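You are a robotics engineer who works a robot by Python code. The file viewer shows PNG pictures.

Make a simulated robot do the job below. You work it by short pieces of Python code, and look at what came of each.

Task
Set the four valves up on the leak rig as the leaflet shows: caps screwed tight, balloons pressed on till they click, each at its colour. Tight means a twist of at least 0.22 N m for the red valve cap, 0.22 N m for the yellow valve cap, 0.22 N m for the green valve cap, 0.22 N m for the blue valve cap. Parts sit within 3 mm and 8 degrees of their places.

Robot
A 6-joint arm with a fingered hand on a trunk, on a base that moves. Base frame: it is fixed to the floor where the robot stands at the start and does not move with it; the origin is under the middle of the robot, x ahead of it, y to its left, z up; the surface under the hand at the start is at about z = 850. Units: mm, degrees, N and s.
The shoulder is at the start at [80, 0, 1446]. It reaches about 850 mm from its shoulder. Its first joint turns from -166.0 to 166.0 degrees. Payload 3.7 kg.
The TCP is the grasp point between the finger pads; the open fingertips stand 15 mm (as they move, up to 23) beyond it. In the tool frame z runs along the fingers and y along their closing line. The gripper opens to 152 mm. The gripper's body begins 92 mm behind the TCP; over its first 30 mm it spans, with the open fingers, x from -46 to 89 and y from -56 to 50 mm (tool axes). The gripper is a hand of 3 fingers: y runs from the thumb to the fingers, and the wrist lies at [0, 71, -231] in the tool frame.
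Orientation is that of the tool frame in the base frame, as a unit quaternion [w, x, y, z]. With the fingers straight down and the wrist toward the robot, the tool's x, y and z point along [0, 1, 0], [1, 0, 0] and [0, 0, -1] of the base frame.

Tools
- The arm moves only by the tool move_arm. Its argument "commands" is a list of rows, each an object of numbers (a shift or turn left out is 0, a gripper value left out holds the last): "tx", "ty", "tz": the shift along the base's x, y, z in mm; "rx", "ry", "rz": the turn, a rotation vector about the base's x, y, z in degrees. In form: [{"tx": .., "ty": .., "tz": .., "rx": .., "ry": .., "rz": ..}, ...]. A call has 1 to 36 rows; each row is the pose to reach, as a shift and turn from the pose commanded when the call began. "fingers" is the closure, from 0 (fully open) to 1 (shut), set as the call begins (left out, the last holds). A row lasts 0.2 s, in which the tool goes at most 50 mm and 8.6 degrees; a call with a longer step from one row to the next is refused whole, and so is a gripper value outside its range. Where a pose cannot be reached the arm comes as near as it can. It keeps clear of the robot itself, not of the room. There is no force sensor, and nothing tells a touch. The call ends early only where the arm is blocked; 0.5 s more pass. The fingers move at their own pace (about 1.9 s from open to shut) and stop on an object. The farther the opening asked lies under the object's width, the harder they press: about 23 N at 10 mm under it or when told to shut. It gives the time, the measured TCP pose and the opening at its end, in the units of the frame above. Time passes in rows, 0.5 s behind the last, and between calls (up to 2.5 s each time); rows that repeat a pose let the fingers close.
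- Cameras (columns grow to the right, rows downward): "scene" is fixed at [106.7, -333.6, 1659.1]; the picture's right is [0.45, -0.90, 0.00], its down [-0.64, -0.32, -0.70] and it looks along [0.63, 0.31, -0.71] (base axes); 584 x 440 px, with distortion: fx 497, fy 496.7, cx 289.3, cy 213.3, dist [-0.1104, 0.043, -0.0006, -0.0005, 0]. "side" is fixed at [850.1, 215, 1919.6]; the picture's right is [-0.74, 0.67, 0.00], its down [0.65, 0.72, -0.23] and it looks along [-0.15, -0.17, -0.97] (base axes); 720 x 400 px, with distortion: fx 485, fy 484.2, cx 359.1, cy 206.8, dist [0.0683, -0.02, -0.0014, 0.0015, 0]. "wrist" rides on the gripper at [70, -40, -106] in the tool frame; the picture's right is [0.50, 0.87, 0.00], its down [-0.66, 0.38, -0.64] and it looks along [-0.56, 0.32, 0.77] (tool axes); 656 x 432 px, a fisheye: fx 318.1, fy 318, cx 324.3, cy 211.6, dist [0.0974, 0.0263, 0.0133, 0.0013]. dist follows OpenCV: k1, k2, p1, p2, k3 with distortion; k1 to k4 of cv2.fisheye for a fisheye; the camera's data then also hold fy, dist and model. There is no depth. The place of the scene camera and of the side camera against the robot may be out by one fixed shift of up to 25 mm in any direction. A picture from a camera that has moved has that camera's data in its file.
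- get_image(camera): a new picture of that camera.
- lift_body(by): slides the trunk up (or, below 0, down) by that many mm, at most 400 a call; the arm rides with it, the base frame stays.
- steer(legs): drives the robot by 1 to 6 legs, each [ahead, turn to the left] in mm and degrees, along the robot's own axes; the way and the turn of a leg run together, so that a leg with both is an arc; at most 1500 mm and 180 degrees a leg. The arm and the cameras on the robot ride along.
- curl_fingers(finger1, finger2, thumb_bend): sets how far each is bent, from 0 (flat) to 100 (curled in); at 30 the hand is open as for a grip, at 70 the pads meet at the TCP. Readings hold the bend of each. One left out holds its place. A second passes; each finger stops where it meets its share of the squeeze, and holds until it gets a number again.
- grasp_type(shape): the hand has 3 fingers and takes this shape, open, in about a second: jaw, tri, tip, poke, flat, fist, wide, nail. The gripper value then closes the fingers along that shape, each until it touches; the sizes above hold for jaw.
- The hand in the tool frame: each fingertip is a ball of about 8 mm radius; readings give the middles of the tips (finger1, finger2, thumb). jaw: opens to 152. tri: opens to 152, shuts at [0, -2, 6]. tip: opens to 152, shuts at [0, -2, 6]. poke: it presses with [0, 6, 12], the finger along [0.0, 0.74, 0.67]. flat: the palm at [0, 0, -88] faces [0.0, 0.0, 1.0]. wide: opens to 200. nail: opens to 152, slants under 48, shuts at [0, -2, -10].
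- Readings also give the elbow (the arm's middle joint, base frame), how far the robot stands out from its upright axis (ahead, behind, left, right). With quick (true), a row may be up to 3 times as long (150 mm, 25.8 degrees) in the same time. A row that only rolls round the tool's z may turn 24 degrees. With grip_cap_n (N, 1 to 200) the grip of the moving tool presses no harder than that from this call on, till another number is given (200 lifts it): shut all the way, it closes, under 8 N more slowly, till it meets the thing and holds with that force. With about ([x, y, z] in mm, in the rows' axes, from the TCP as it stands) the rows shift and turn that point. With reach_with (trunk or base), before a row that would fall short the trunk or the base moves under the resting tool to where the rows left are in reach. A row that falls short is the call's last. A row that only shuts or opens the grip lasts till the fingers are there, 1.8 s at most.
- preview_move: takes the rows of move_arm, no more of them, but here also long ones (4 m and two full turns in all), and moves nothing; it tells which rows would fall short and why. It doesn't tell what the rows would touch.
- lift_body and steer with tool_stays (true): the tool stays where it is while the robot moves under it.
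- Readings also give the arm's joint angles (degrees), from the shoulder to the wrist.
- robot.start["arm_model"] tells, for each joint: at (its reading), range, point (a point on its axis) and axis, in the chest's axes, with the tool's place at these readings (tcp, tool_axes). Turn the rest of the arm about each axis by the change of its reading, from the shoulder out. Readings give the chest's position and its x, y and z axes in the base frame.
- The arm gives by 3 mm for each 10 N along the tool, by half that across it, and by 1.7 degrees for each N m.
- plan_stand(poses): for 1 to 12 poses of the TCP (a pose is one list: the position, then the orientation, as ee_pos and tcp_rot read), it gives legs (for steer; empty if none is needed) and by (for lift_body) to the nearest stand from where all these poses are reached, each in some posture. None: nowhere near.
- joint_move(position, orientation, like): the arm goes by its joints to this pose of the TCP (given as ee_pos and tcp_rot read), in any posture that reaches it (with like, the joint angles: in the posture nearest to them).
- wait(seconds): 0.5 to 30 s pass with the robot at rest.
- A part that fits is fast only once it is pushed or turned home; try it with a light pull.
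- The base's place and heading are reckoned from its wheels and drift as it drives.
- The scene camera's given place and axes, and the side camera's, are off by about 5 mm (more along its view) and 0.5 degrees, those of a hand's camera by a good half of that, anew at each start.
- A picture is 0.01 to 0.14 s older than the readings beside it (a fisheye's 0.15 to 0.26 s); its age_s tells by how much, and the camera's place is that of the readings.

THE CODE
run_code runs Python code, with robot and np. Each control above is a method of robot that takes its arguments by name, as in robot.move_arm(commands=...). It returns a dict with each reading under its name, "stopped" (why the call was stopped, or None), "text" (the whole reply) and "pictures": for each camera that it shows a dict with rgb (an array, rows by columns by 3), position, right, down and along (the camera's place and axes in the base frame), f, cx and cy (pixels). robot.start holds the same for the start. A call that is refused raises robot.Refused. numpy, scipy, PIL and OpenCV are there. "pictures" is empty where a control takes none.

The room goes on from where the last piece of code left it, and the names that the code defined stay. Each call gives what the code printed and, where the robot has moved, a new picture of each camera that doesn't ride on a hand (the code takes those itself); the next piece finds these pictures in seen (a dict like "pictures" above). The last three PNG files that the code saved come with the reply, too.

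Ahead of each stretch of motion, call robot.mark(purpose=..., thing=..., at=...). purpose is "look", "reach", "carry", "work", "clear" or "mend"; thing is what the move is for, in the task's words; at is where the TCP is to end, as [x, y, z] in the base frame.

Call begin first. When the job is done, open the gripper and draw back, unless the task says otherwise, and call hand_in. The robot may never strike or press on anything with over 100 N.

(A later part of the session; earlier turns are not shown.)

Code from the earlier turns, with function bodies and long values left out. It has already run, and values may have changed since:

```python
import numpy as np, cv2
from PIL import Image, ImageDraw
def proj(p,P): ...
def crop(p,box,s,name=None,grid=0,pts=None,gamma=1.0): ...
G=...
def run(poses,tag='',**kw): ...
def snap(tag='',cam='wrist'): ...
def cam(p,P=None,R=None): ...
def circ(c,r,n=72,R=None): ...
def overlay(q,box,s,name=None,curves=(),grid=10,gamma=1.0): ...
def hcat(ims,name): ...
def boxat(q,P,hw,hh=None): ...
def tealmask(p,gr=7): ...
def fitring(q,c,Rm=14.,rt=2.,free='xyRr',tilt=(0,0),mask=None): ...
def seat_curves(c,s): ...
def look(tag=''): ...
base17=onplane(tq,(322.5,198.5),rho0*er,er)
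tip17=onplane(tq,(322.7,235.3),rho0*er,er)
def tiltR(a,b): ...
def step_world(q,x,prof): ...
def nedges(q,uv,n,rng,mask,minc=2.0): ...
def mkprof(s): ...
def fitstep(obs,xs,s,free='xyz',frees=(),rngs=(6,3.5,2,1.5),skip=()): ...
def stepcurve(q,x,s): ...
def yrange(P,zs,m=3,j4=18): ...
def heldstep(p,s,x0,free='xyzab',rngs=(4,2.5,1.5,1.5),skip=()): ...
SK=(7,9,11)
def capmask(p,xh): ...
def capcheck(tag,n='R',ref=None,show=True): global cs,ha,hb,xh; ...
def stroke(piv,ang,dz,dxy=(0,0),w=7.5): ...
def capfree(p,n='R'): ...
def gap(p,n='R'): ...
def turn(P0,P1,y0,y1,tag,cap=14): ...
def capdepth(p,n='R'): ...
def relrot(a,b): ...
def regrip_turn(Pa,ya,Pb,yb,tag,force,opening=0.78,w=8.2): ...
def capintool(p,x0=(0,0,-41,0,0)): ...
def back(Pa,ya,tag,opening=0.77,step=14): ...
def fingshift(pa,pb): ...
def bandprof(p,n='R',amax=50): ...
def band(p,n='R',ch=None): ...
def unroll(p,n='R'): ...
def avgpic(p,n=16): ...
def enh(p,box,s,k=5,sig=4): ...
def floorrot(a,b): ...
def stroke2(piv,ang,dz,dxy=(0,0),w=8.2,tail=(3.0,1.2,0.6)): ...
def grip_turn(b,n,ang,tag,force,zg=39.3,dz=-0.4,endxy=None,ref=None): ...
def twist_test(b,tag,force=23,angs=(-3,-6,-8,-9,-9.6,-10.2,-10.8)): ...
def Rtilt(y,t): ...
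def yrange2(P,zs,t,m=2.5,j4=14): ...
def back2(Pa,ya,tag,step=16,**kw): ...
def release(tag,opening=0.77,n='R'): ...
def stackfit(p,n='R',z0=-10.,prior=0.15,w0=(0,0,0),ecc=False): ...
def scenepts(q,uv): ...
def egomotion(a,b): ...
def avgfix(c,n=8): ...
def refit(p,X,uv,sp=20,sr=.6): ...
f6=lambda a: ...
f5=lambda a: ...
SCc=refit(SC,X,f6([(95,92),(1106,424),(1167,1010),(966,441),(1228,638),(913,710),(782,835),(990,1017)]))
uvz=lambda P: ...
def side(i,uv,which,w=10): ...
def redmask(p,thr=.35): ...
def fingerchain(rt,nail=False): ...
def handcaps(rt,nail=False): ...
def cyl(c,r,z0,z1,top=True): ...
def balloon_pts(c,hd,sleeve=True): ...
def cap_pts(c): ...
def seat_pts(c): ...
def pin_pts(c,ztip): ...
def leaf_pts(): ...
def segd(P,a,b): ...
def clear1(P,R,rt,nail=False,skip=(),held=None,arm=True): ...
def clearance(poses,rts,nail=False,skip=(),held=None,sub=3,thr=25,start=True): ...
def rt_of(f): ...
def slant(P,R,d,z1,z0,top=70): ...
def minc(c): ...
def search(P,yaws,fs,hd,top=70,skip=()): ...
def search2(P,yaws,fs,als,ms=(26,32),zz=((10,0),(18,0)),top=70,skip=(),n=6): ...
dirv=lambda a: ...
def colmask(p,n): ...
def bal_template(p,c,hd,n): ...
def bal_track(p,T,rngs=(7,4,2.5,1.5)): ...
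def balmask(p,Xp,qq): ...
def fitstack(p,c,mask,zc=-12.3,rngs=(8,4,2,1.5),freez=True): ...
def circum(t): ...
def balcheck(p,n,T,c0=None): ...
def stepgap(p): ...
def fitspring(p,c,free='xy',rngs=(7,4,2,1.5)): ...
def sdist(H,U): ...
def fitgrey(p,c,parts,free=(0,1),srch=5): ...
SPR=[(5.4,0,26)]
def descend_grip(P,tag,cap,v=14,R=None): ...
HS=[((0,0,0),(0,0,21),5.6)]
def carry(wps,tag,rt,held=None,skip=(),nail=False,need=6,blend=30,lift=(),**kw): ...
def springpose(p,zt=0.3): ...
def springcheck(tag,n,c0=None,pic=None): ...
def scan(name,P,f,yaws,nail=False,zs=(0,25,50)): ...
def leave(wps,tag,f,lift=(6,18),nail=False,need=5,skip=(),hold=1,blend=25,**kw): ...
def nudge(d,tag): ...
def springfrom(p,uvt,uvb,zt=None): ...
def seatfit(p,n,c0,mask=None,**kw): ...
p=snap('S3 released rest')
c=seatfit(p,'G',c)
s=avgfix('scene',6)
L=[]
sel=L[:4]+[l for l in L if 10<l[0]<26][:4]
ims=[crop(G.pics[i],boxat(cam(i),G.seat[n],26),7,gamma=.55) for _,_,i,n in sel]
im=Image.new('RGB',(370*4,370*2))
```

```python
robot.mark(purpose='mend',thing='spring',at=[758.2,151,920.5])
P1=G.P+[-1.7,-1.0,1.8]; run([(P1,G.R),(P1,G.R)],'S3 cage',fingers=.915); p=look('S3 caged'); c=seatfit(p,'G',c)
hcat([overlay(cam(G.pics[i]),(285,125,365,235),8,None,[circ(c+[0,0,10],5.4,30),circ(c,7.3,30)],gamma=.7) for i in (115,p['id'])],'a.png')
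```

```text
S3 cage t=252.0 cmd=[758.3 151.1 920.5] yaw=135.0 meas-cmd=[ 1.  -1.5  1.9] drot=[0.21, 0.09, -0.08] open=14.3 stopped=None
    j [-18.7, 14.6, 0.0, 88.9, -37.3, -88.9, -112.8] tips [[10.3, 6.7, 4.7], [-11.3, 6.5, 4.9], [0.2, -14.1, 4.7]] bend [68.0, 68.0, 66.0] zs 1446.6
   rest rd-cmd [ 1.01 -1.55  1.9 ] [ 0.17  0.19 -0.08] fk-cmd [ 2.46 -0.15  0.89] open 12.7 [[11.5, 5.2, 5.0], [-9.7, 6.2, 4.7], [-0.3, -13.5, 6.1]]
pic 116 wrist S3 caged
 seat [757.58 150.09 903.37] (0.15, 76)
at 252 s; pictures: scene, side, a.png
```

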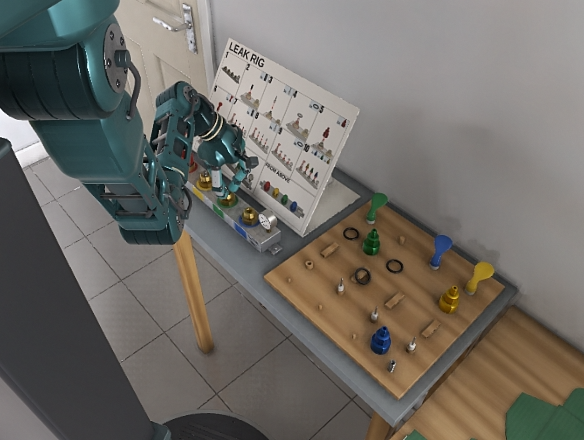

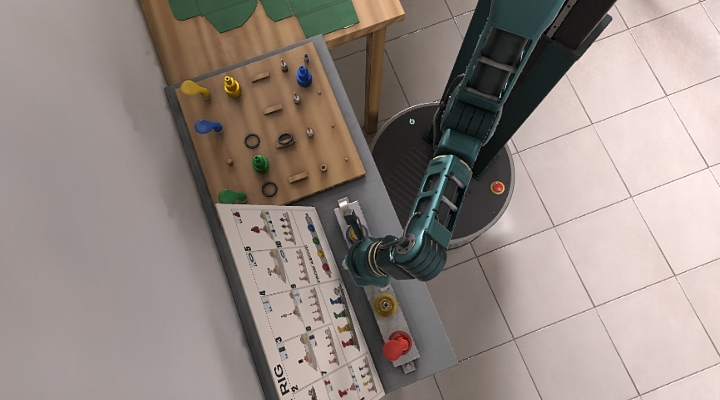

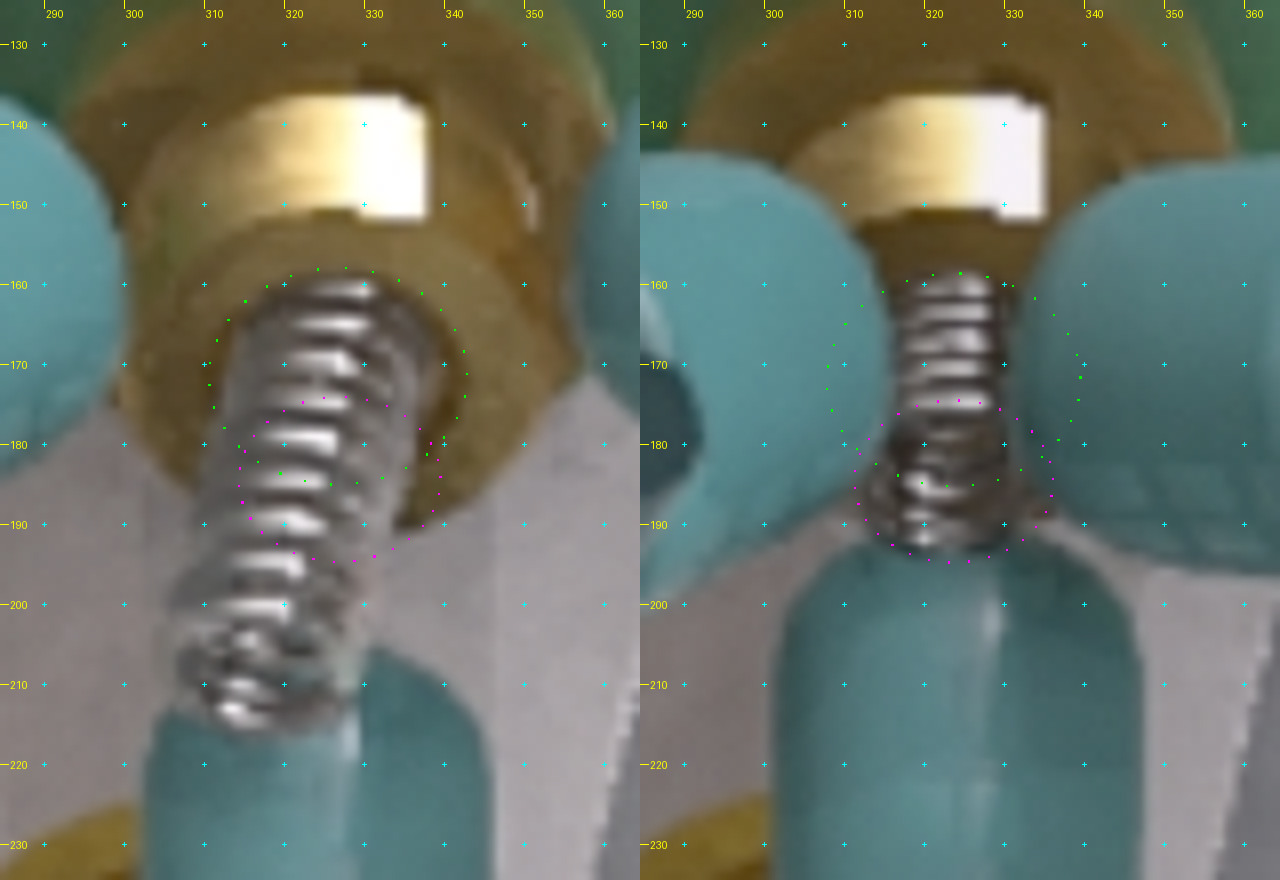

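```python
G.obs['sprG']=cyl(G.seat['G'],5.4,903,913); S4=np.array([539.5,-314,886.]); G.obs['S4']=cyl(S4,5.4,857.5,883.3)
robot.mark(purpose='reach',thing='spring',at=S4.tolist())
leave([(G.P+[-10,-8,44],133),((640,0,968),100),(S4+[2,26,68],59),(S4+[0,0,30],57)],'to S4',.825,hold=0,lift=(5,17))
p=look('over S4'); q=cam(p)
c=fitgrey(p,np.r_[S4[:2],860],SPR); print(c,fitgrey(p,c,SPR,free=(0,1,2)))
X,_,e=fitstep([(q,tealmask(p))],[[575.3+c[0]-540,-280.5+c[1]+314,860,0,0]],G.cap,free='xyz',skip=SK); print('capB',X,e)
overlay(q,(0,0,656,432),2,'a.png',[circ(c+[0,0,26],5.4,20),stepcurve(q,X[0],G.cap),G.obs['P4'][::3]],grid=50,gamma=.8)
s=avgfix('scene',6); overlay(dict(SCc,rgb=s['rgb']),(170,130,270,225),10,'b.png',[circ(G.seat[n]+[0,0,10],5.4,12) for n in 'YG'],gamma=.8)
```

```text
17 joint margin 5.0 {'capB': (10.8, 'f23', 13), 'sprG': (14.3, 'f13', 0)}
to S4 t=256.4 cmd=[ 539.5 -314.   916. ] yaw=57.0 meas-cmd=[ 0.1 -0.3  0.2] drot=[0.28, 0.15, -0.24] open=26.9 stopped=None
    j [61.1, 9.9, 0.0, 94.4, -37.1, -88.7, -114.8] tips [[17.9, 9.7, 6.4], [-17.6, 11.4, 6.6], [0.1, -22.6, 6.3]] bend [64.0, 63.0, 62.0] zs 1446.6
   rest rd-cmd [ 0.  -0.4  0.2] [0.07 0.22 0.01] fk-cmd [1.07 0.36 0.5 ] open 26.9 [[17.9, 9.7, 6.4], [-17.6, 11.4, 6.6], [0.1, -22.6, 6.3]]
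pic 117 wrist over S4
[ 540.78 -313.04  860.  ] [ 541.08 -313.06  859.48]
capB [[ 577.19 -279.67  857.87    0.      0.  ]] (0.29, 156)
at 257 s; pictures: scene, side, a.png, b.png
```

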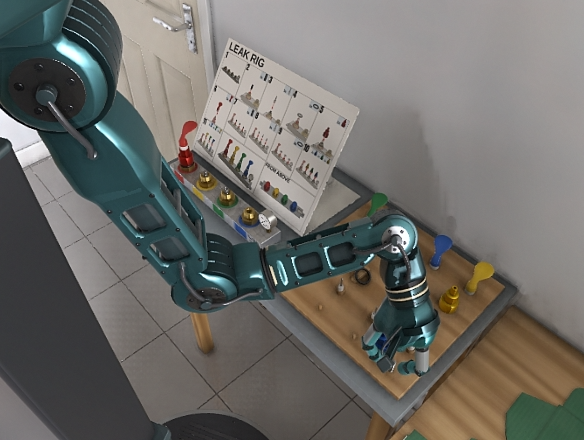

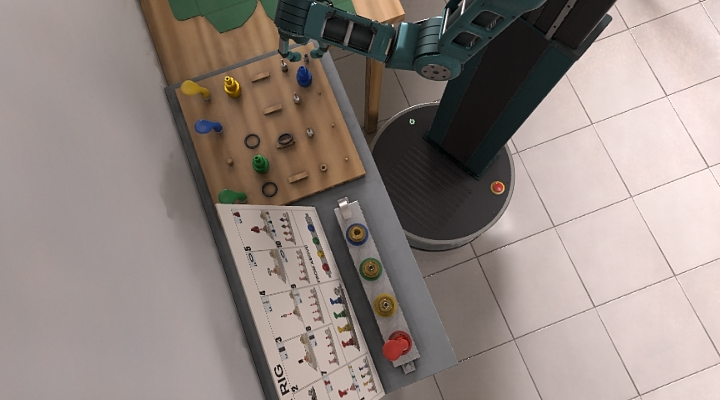

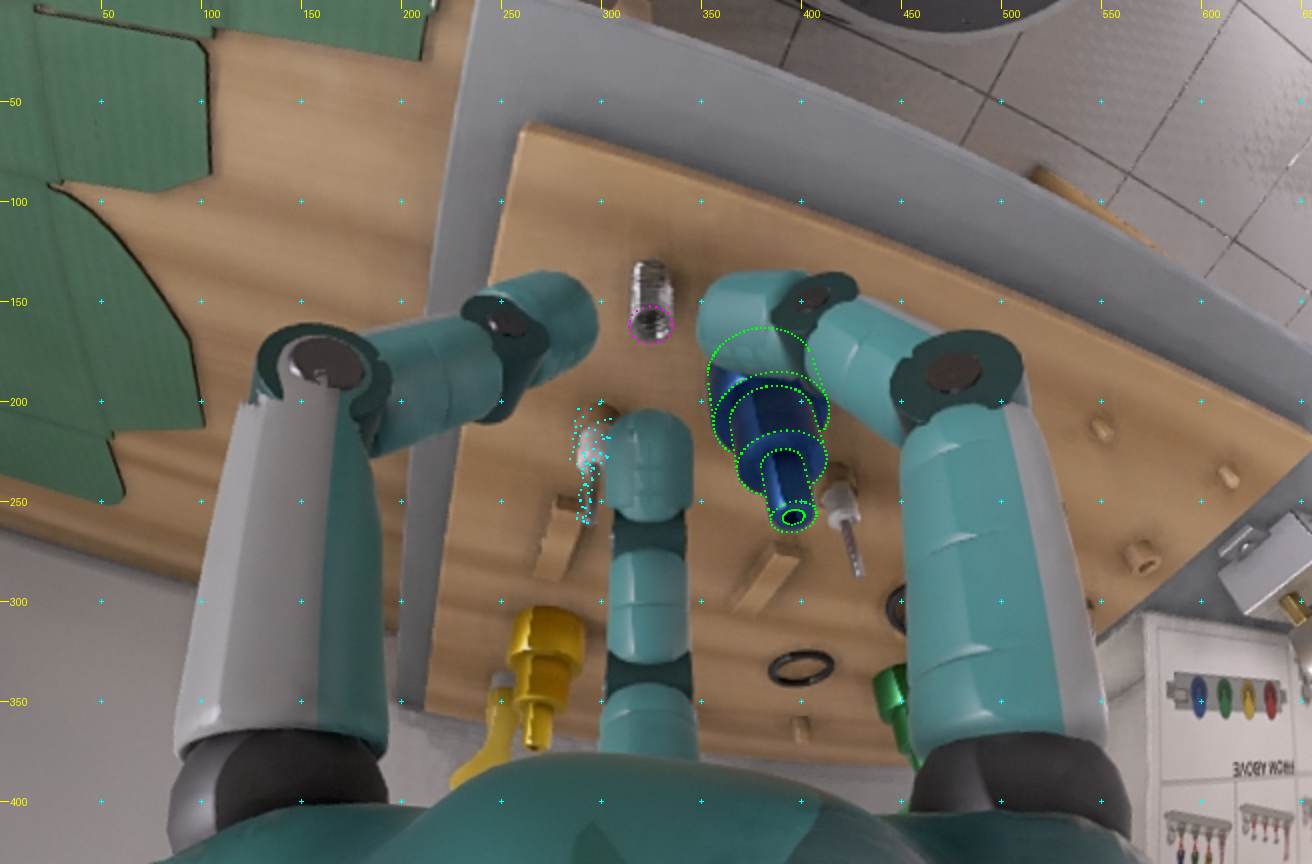

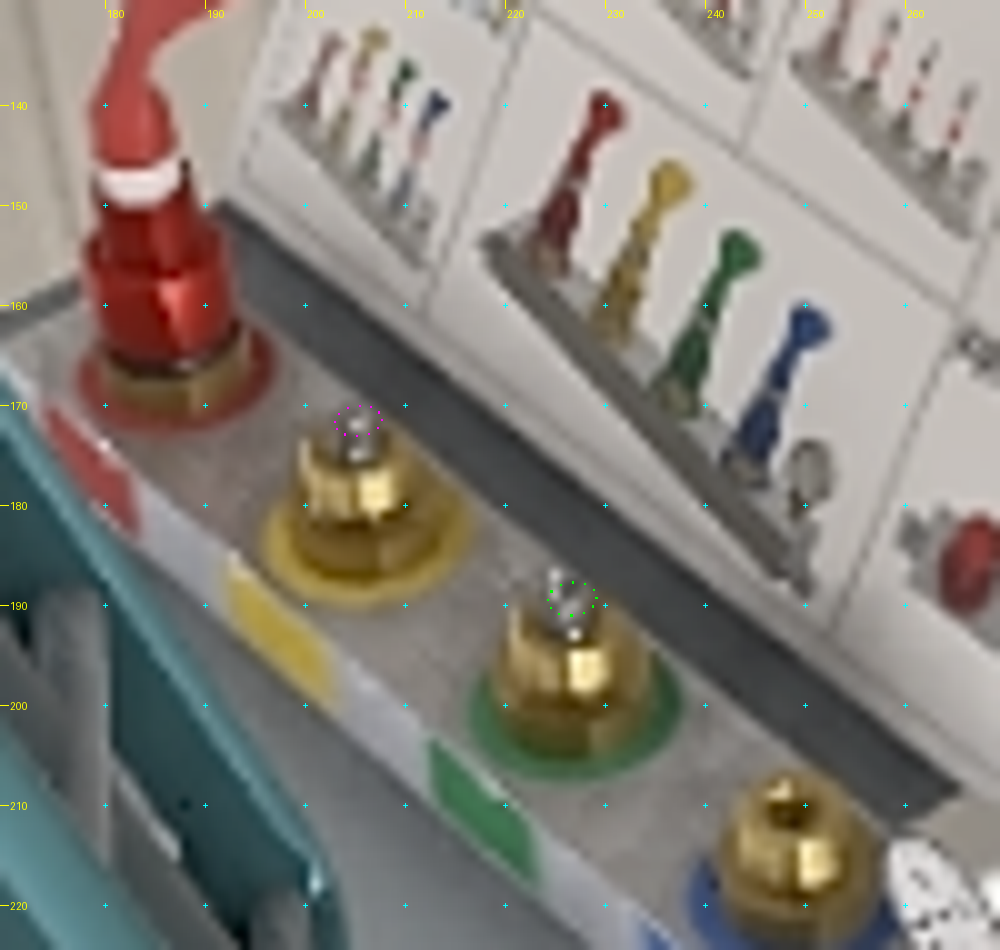

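```python
c=fitgrey(p,np.r_[c[:2],858.5],SPR); print(c)
p=descend_grip([c[0]-.3,c[1],885.2],'S4',6)
hcat([crop(G.pics[i],(295,140,355,220),10,gamma=.7,grid=10) for i in (107,p['id'])],'a.png'); print(springpose(p),circum(p['rd']['fingertips']))
print('capB',fitstep([(cam(p),tealmask(p))],[[577,-279.7,858,0,0]],G.cap,free='xyz',skip=SK)[::2])
```

```text
[ 541.64 -313.09  858.5 ]
S4 down t=257.9 cmd=[ 541.3 -313.1  885.2] yaw=57.0 meas-cmd=[ 0.3 -0.5  0. ] drot=[0.1, 0.33, 0.01] open=26.9 stopped=None
    j [60.9, 9.6, 0.0, 88.3, -37.5, -83.5, -110.8] tips [[17.9, 9.7, 6.4], [-17.6, 11.4, 6.6], [0.1, -22.6, 6.3]] bend [64.0, 63.0, 62.0] zs 1446.6
S4 grip t=259.2 cmd=[ 541.3 -313.1  885.2] yaw=57.0 meas-cmd=[ 0.5 -0.4  0.1] drot=[0.07, 0.22, 0.01] open=10.0 stopped=None
    j [60.9, 9.5, 0.0, 88.3, -37.5, -83.5, -110.8] tips [[9.9, 5.2, 5.8], [-10.5, 5.9, 6.3], [0.2, -12.9, 5.7]] bend [69.0, 69.0, 67.0] zs 1446.6
pic 118 wrist S4 grip
(array([ 0.5 , -0.12,  0.3 ]), array([ 0.  , -0.75, 26.3 ])) [-0.52 -0.86]
capB (array([[ 577.02, -279.68,  858.16,    0.  ,    0.  ]]), (0.28, 156))
at 259 s; pictures: scene, side, a.png
```

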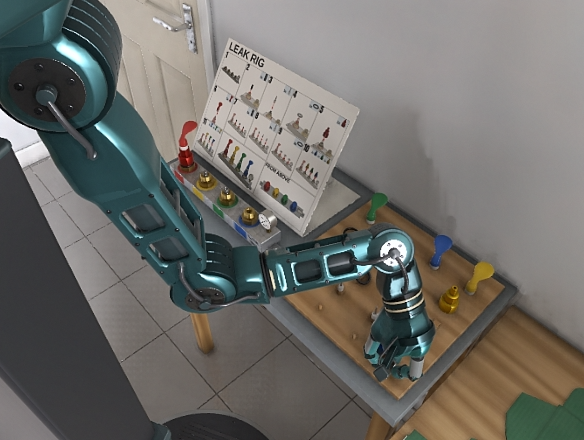

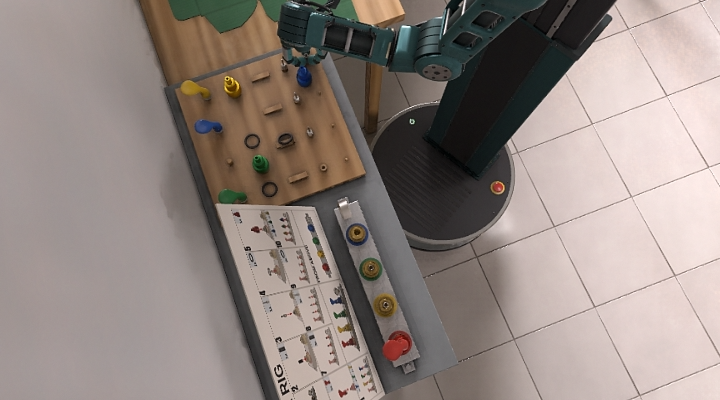

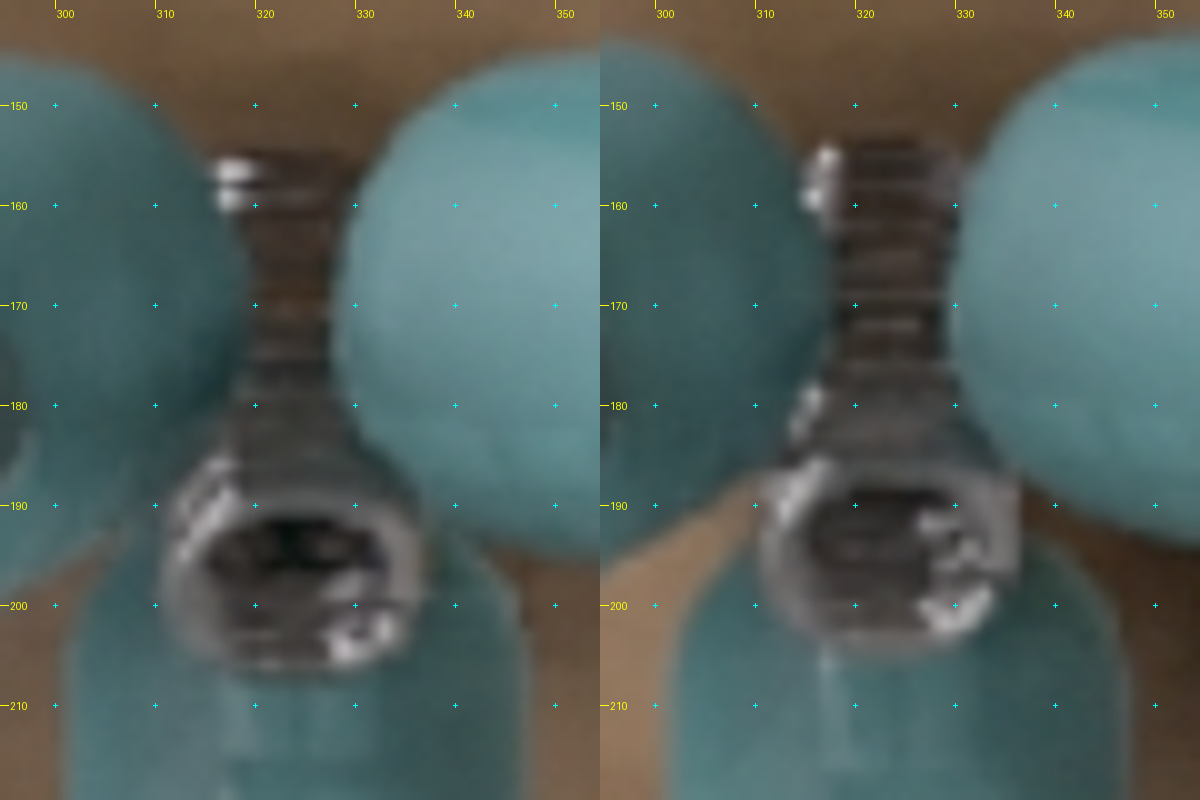

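```python
G.obs.pop('S4'); G.seat.update(Y=np.array([787.4,225.4,903.5]),G=np.array([758.5,150.,903.5]),B=np.array([729.6,74.6,903.5]))
for n in 'YGB': G.obs['seat'+n]=seat_pts(G.seat[n])
scan('seatB',G.seat['B']+[0,0,17],.82,(120,125,130,135,140))
Ph=G.seat['B']+[1,0,26.9+7.5]
robot.mark(purpose='carry',thing='spring',at=(G.seat['B']+[0,0,17]).tolist())
carry([(G.P+[0,3,68],60),((640,-40,972),105),(Ph+[-12,-3,32],130),(Ph,130)],'S4 to B',12,HS,lift=(5,14),blend=22)
p=look('S4 over B'); c=seatfit(p,'B',G.seat['B']); print(springpose(p),circum(p['rd']['fingertips']))
hcat([overlay(cam(p),(295,125,355,215),10,None,seat_curves(c,G.ss)[3:],gamma=.7),crop(p,(225,0,425,250),3.6,gamma=.8)],'a.png')
```

```text
seatB 120 jm 12 {'gauge': (7.0, 'th3')}
seatB 125 jm 15 {'gauge': (9.1, 'th3')}
seatB 130 jm 18 {'gauge': (9.4, 'f13')}
seatB 135 jm 20 {'gauge': (7.3, 'f13')}
seatB 140 jm 23 {'gauge': (5.3, 'f13')}
16 joint margin 12.0 {'seatB': (8.1, 'held', 15), 'capB': (10.2, 'f23', 0), 'P4': (10.8, 'f22', 0), 'gauge': (15.3, 'held', 13)}
S4 to B t=262.9 cmd=[730.6  74.6 937.9] yaw=130.0 meas-cmd=[-2.  -1.1  1.2] drot=[-0.01, 0.36, -0.23] open=11.5 stopped=None
    j [-9.6, 6.6, 0.0, 103.7, -36.4, -92.1, -120.1] tips [[9.6, 6.2, 5.4], [-8.8, 5.0, 5.7], [0.4, -13.7, 5.7]] bend [69.0, 69.0, 66.0] zs 1446.6
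   rest rd-cmd [-1.7 -1.6  1.3] [ 0.03  0.25 -0.23] fk-cmd [-0.33 -0.92  1.51] open 10.1 [[9.6, 6.2, 5.4], [-8.8, 5.0, 5.7], [0.5, -12.7, 5.9]]
pic 119 wrist S4 over B
 seat [732.54  76.84 903.  ] (0.19, 107)
(array([-0.12, -0.62,  0.3 ]), array([ 0. , -0.5, 26.3])) [ 0.85 -1.23]
at 263 s; pictures: scene, side, a.png
```

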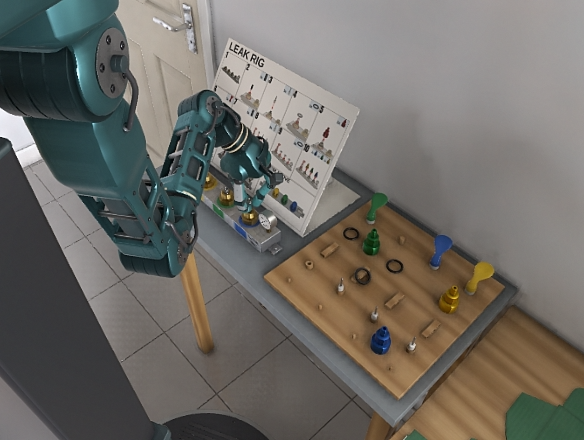

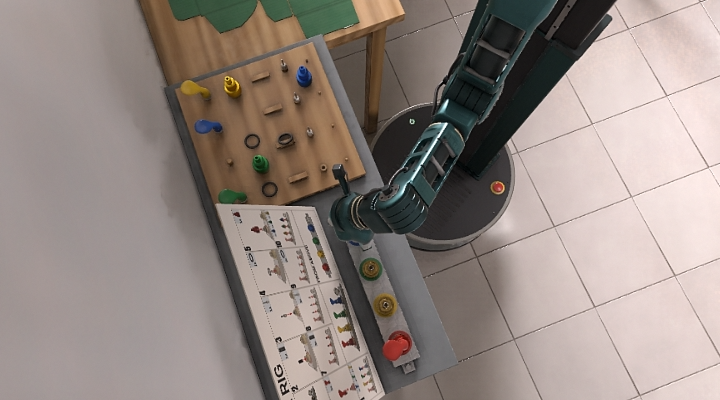

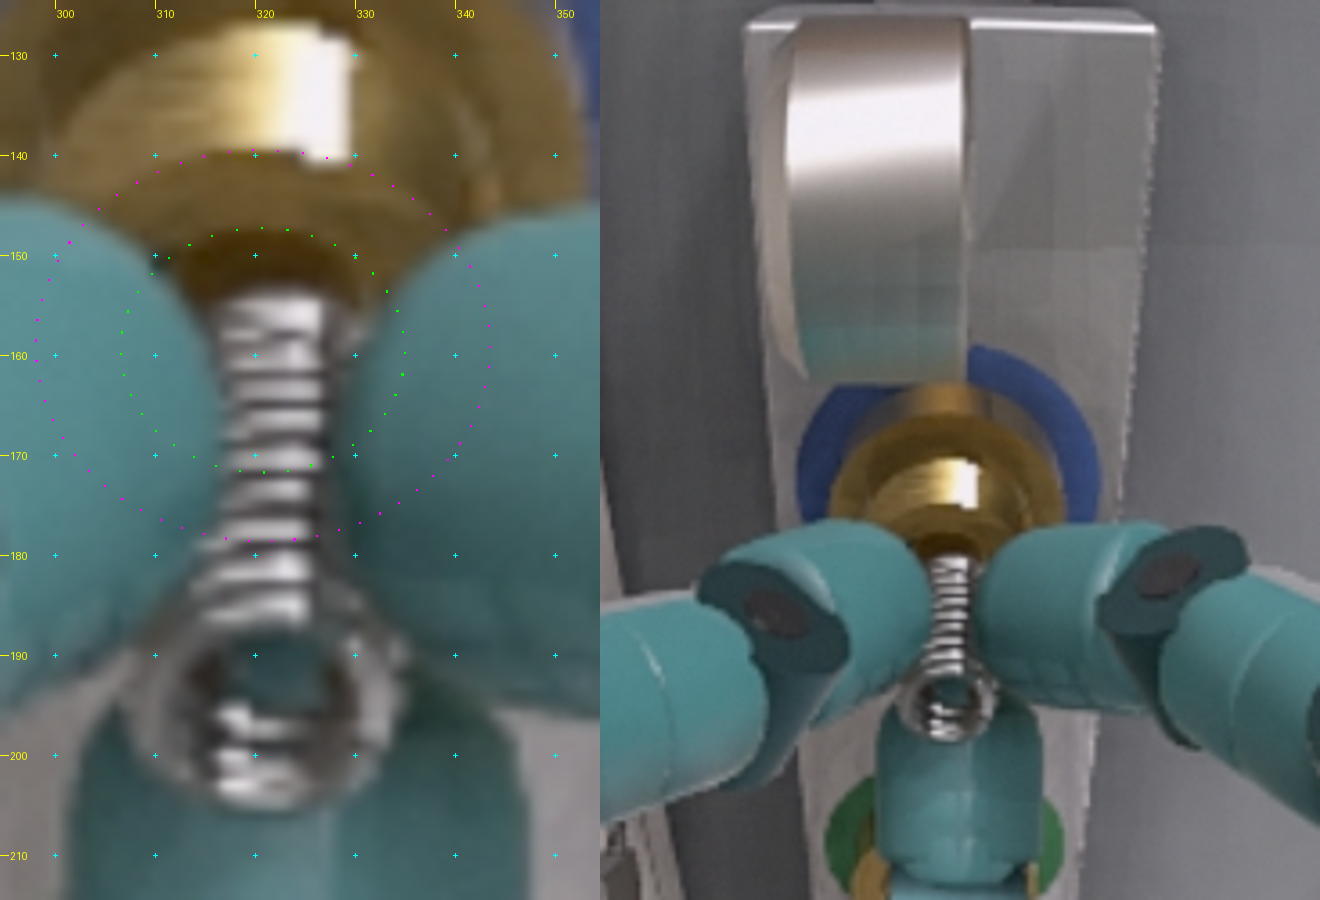

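```python
t1,b1=springfrom(p,(321,195.2),(322.8,153.5)); t2,b2=springfrom(p,(321,195.2),(322.8,153.5),zt=.9); b=.35*b1+.65*b2
d=c-(G.P+G.R@b); print(b,d)
nudge([d[0]-1.0,d[1],d[2]+2.5],'S4 above'); p=look('S4 above'); c=seatfit(p,'B',c); print('bottom-seat',G.P+G.R@b-c,circum(p['rd']['fingertips']))
hcat([overlay(cam(p),(295,125,355,215),10,None,seat_curves(c,G.ss)[3:]+[circ(G.P+G.R@b,5.4,30)],gamma=.7),crop(p,(295,125,355,215),10,gamma=.7,grid=10)],'a.png')
```

```text
top [ 0.9  -1.33 -0.72] bottom [ 0.9  -0.5  25.28] tips [ 0.85 -1.23] res -0.0 lean er/el [0.9 1.6]
  top [-0.17 -0.73  0.9 ] bottom [ 0.1  -0.04 26.9 ] tips [ 0.85 -1.23] res 1.14 lean er/el [0.2 1.6]
[ 0.38 -0.2  26.33] [ 2.11  2.64 -8.57]
S4 above t=264.3 cmd=[731.7  77.2 931.8] yaw=130.0 meas-cmd=[ 0.6 -0.7  1.8] drot=[0.03, 0.25, -0.23] open=9.5 stopped=None
    j [-9.8, 6.9, 0.0, 102.1, -36.5, -91.1, -119.1] tips [[9.7, 5.6, 6.2], [-8.8, 5.0, 5.7], [0.5, -12.7, 5.9]] bend [68.0, 69.0, 67.0] zs 1446.6
   rest rd-cmd [ 0.49 -0.74  1.77] [ 0.03  0.25 -0.23] fk-cmd [ 1.12 -1.12  1.72] open 9.6 [[9.7, 5.6, 6.2], [-9.8, 4.9, 6.2], [0.0, -12.7, 5.4]]
pic 120 wrist S4 above
 seat [730.8   76.98 903.05] (0.2, 106)
bottom-seat [ 0.74 -0.14  2.45] [ 0.18 -1.07]
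at 265 s; pictures: scene, side, a.png
```

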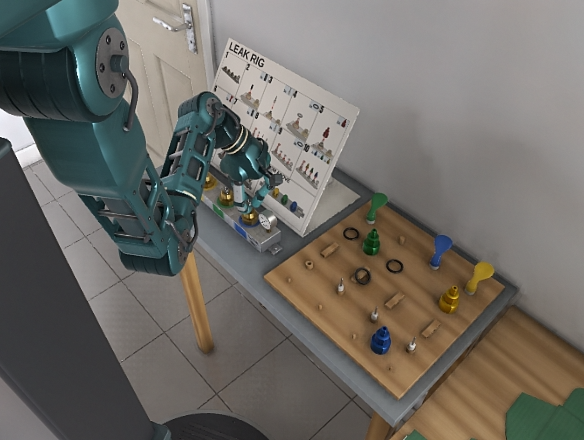

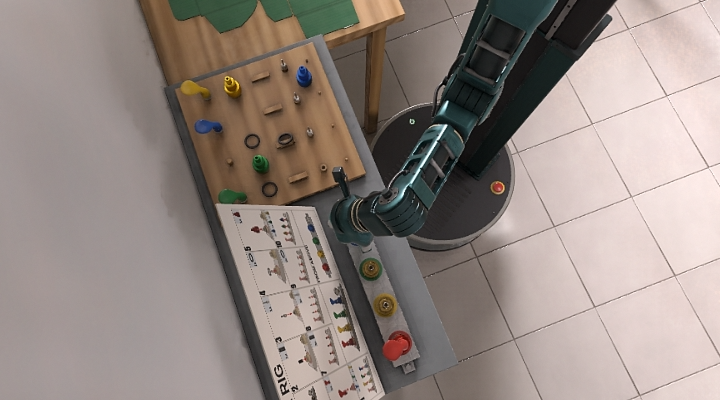

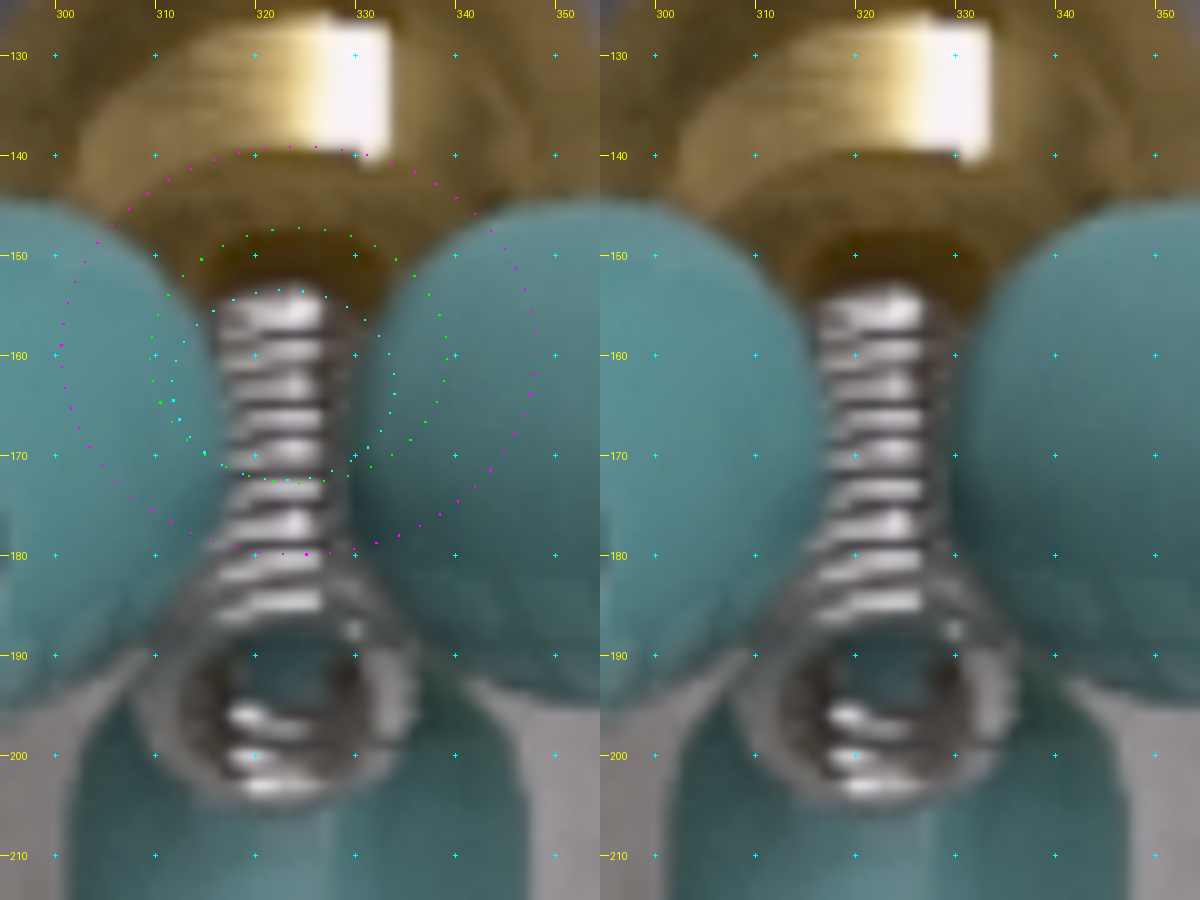

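```python
P1=G.P+[-.6,.15,0]; run([(P1+[0,0,-z],G.R) for z in (.8,3,5.7)],'S4 dip'); p=look('S4 dip'); c=seatfit(p,'B',c); print('bottom-seat',G.P+G.R@b-c,circum(p['rd']['fingertips']))
hcat([overlay(cam(p),(295,125,355,215),10,None,seat_curves(c,G.ss)[3:],gamma=.7),crop(G.pics[120],(295,125,355,215),10,gamma=.7,grid=10)],'a.png')
```

```text
S4 dip t=265.9 cmd=[731.1  77.4 926.1] yaw=130.0 meas-cmd=[ 1.5 -1.4  0.7] drot=[-0.01, 0.36, -0.23] open=10.0 stopped=None
    j [-9.8, 6.7, 0.0, 101.1, -36.5, -90.2, -118.4] tips [[9.7, 5.6, 6.2], [-9.0, 5.6, 5.3], [0.0, -12.7, 5.4]] bend [69.0, 69.0, 67.0] zs 1446.6
   rest rd-cmd [ 1.59 -1.39  0.77] [-0.01  0.36 -0.23] fk-cmd [ 1.33 -1.4   1.7 ] open 10.0 [[9.7, 5.6, 6.2], [-9.0, 5.6, 5.3], [0.0, -12.7, 5.4]]
pic 121 wrist S4 dip
 seat [730.62  77.31 902.53] (0.21, 93)
bottom-seat [ 0.32 -0.31 -2.74] [ 0.35 -1.16]
at 266 s; pictures: scene, side, a.png
```

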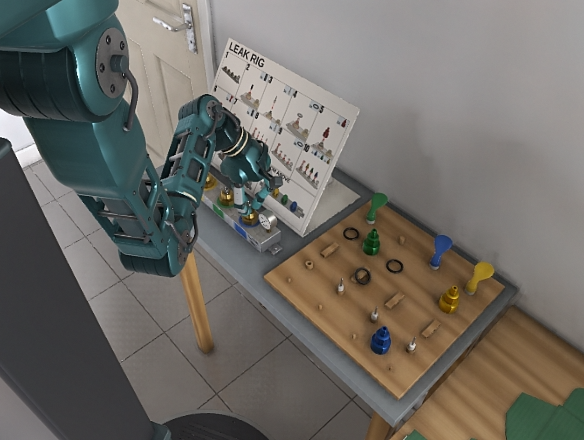

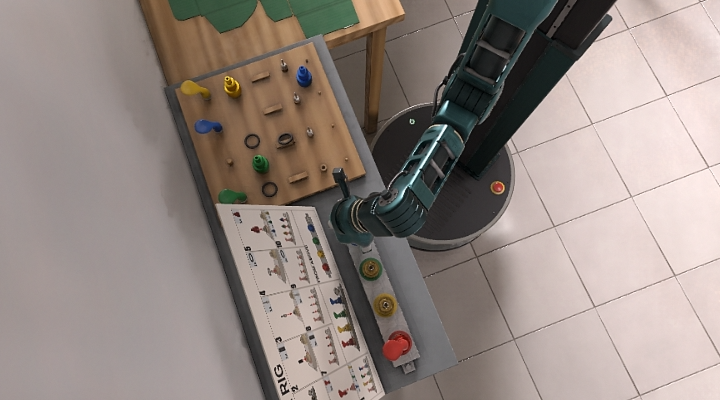

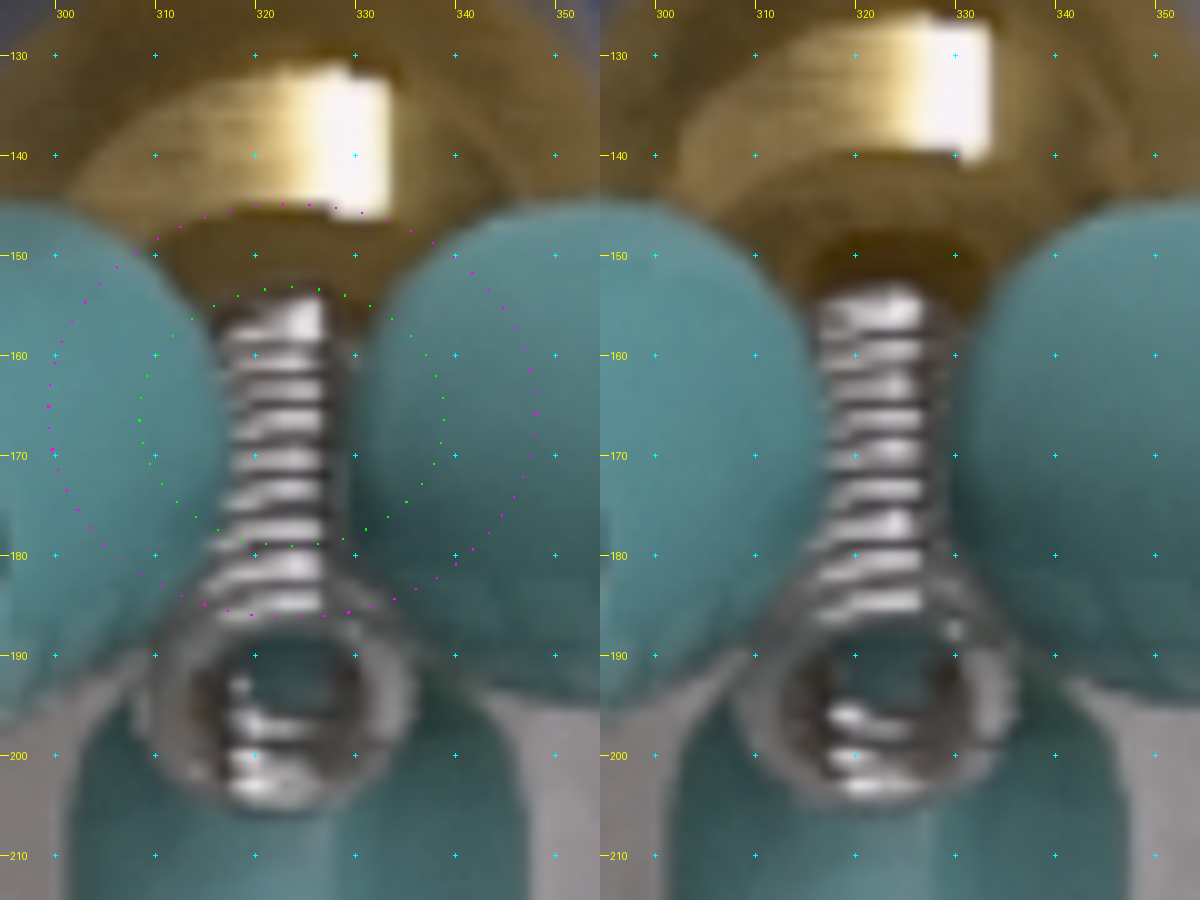

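```python
P1=G.P+[-.3,.1,0]; run([(P1+[0,0,-z],G.R) for z in (3,6.5,8.2)],'S4 in'); run([(G.P.copy(),G.R)],'S4 release',fingers=.825); p=snap('S4 released')
c=seatfit(p,'B',c); overlay(cam(p),(285,125,365,215),8,'a.png',[circ(c+[0,0,10],5.4,30)],gamma=.7)
hcat([crop(G.pics[i],(297,135,349,250),6,gamma=.7,grid=10) for i in (17,19,24,25,26)],'b.png')
print(base17,tip17)
scan('P2',(654.5,-170,883),.82,range(60,140,10)); scan('P3',(622.8,-252.5,883),.82,range(40,130,10)); scan('P4',(592,-334,883),.82,range(30,120,10))
```

```text
S4 in t=267.5 cmd=[730.8  77.5 917.9] yaw=130.0 meas-cmd=[ 0.2 -2.9  4.1] drot=[0.04, -0.11, -0.12] open=10.0 stopped=None
    j [-9.9, 6.4, 0.0, 100.1, -36.6, -89.1, -117.5] tips [[10.3, 6.2, 4.9], [-9.0, 5.6, 5.3], [0.0, -12.7, 5.4]] bend [69.0, 69.0, 67.0] zs 1446.4
S4 release t=268.9 cmd=[730.8  77.5 917.9] yaw=130.0 meas-cmd=[ 0.2 -1.   0.3] drot=[-0.08, 0.22, -0.23] open=26.3 stopped=None
    j [-10.0, 6.3, 0.0, 99.6, -36.5, -88.8, -117.2] tips [[18.7, 11.6, 6.4], [-19.2, 10.4, 5.7], [0.1, -22.5, 5.7]] bend [62.0, 63.0, 63.0] zs 1446.3
pic 122 wrist S4 released
 seat [731.35  76.41 903.13] (0.36, 72)
[-1.46  0.07 -0.46] [ -1.4    0.18 -22.5 ]
P2 60 jm 7 {}
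P2 70 jm 13 {}
P2 80 jm 19 {}
P2 90 jm 24 {}
P2 100 jm 30 {}
P2 110 jm 32 {}
P2 120 jm 22 {}
P2 130 jm 10 {}
P3 40 jm 5 {'capB': (-7.0, 'th2')}
P3 50 jm 11 {'capB': (-1.6, 'th2')}
P3 60 jm 16 {'capB': (5.0, 'th2')}
P3 70 jm 22 {'capB': (11.1, 'th3')}
P3 80 jm 28 {}
P3 90 jm 33 {}
P3 100 jm 29 {}
P3 110 jm 18 {'capB': (11.6, 'f13')}
P3 120 jm 7 {'capB': (5.7, 'f12')}
P4 30 jm 10 {'capB': (-2.2, 'f12')}
P4 40 jm 15 {'capB': (-8.2, 'f12')}
P4 50 jm 20 {'capB': (-10.4, 'f12')}
P4 60 jm 26 {'capB': (-4.4, 'f12')}
P4 70 jm 31 {'capB': (1.1, 'f12')}
P4 80 jm 36 {'capB': (7.8, 'f12')}
P4 90 jm 29 {'capB': (13.4, 'f13')}
P4 100 jm 18 {}
P4 110 jm 6 {}
at 269 s; pictures: scene, side, a.png, b.png
```

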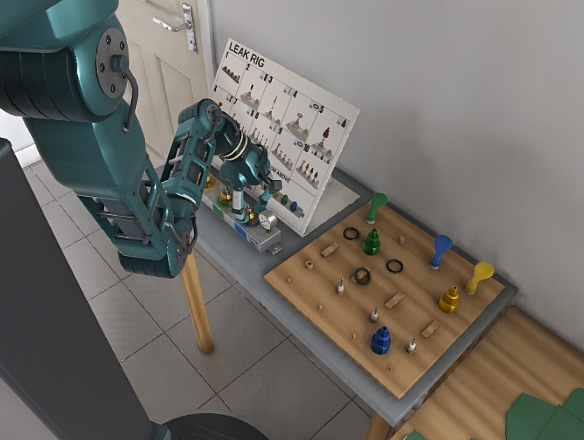

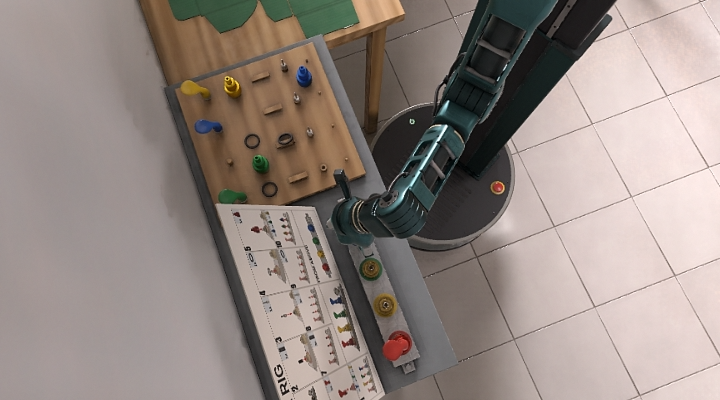

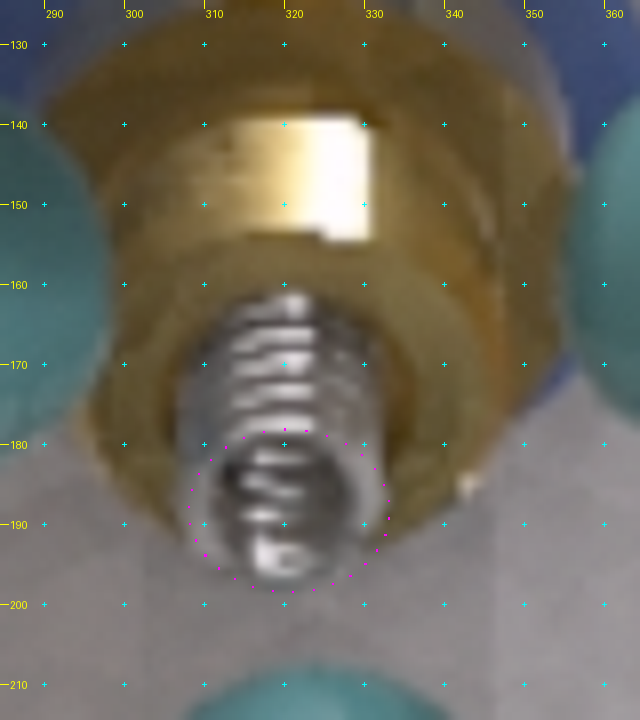

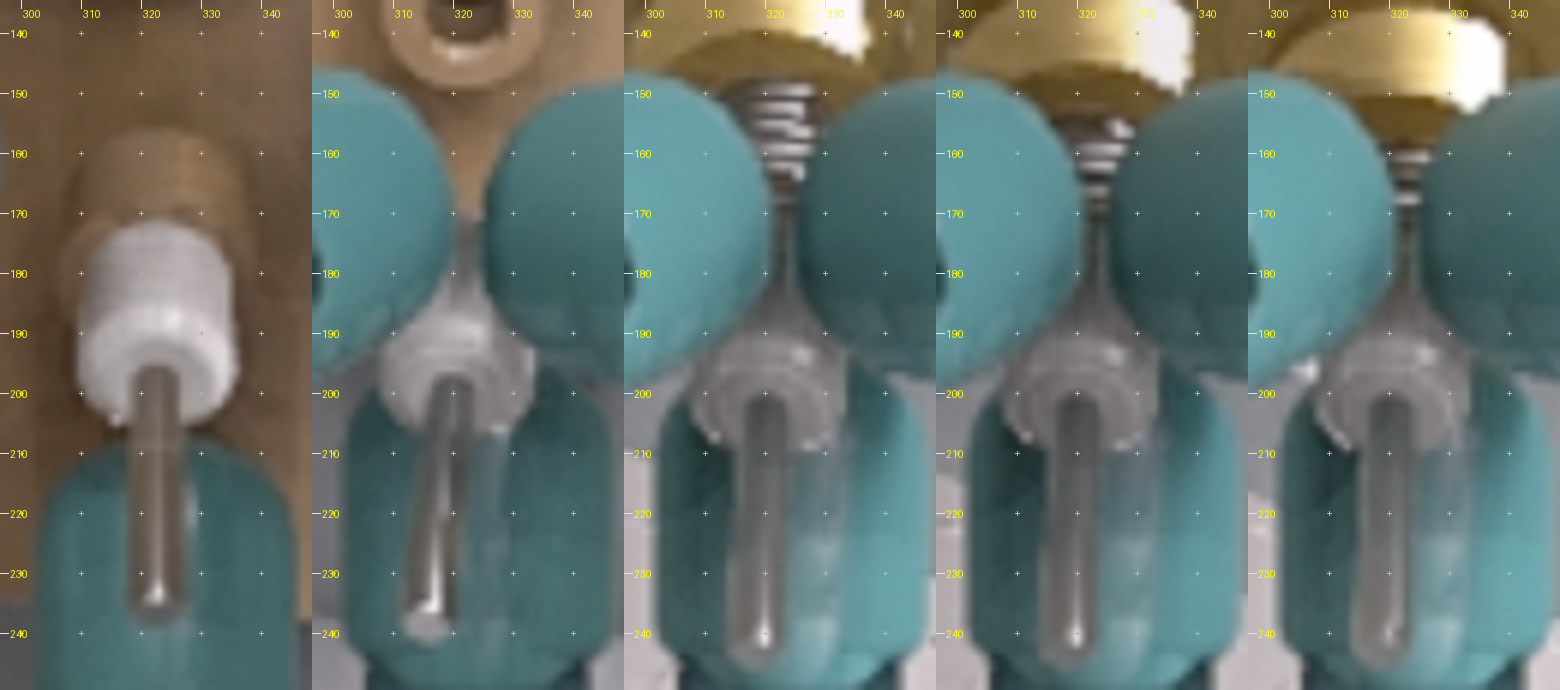

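```python
G.obs['sprB']=cyl(G.seat['B'],5.4,903,913); P2=np.array([654.5,-170,883.])
robot.mark(purpose='reach',thing='pin',at=P2.tolist())
leave([(G.P+[-12,0,48],129),((672,-20,968),124),(P2+[2,12,62],118),(P2+[0,0,7],118)],'to P2',.82,hold=0,lift=(5,17),skip=('P2',))
p=look('at P2'); q=cam(p)
print('ringB',fitring(q,np.array([763.5,-246,860.]),15.4,2.42,free='xyz'))
crop(p,(0,0,656,432),2,'a.png',gamma=.8,grid=50); hcat([crop(G.pics[i],(297,135,349,250),10,gamma=.8,grid=10) for i in (17,p['id'])],'b.png')
```

```text
12 joint margin 17.0 {'sprB': (13.1, 'f13', 0), 'gauge': (16.1, 'f13', 0), 'seatB': (17.8, 'f13', 0)}
to P2 t=271.8 cmd=[ 654.5 -170.   890. ] yaw=118.0 meas-cmd=[ 1.8 -2.3  1.4] drot=[0.11, 0.03, -0.23] open=26.7 stopped=None
    j [36.2, -1.1, 0.0, 102.6, -22.6, -68.3, -144.3] tips [[18.7, 11.3, 6.3], [-19.2, 10.4, 5.7], [0.1, -22.5, 5.7]] bend [63.0, 63.0, 63.0] zs 1447.8
   rest rd-cmd [ 1.9 -2.   1.6] [ 0.    0.   -0.23] fk-cmd [ 3.21 -1.52  3.25] open 26.7 [[18.7, 11.3, 6.3], [-19.2, 10.4, 5.7], [0.1, -22.5, 5.7]]
pic 123 wrist at P2
ringB (array([ 761.79, -244.82,  859.03,   15.4 ,    2.42,    0.  ,    0.  ]), 0.11451227260535364, 143)
at 272 s; pictures: scene, side, a.png, b.png
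```

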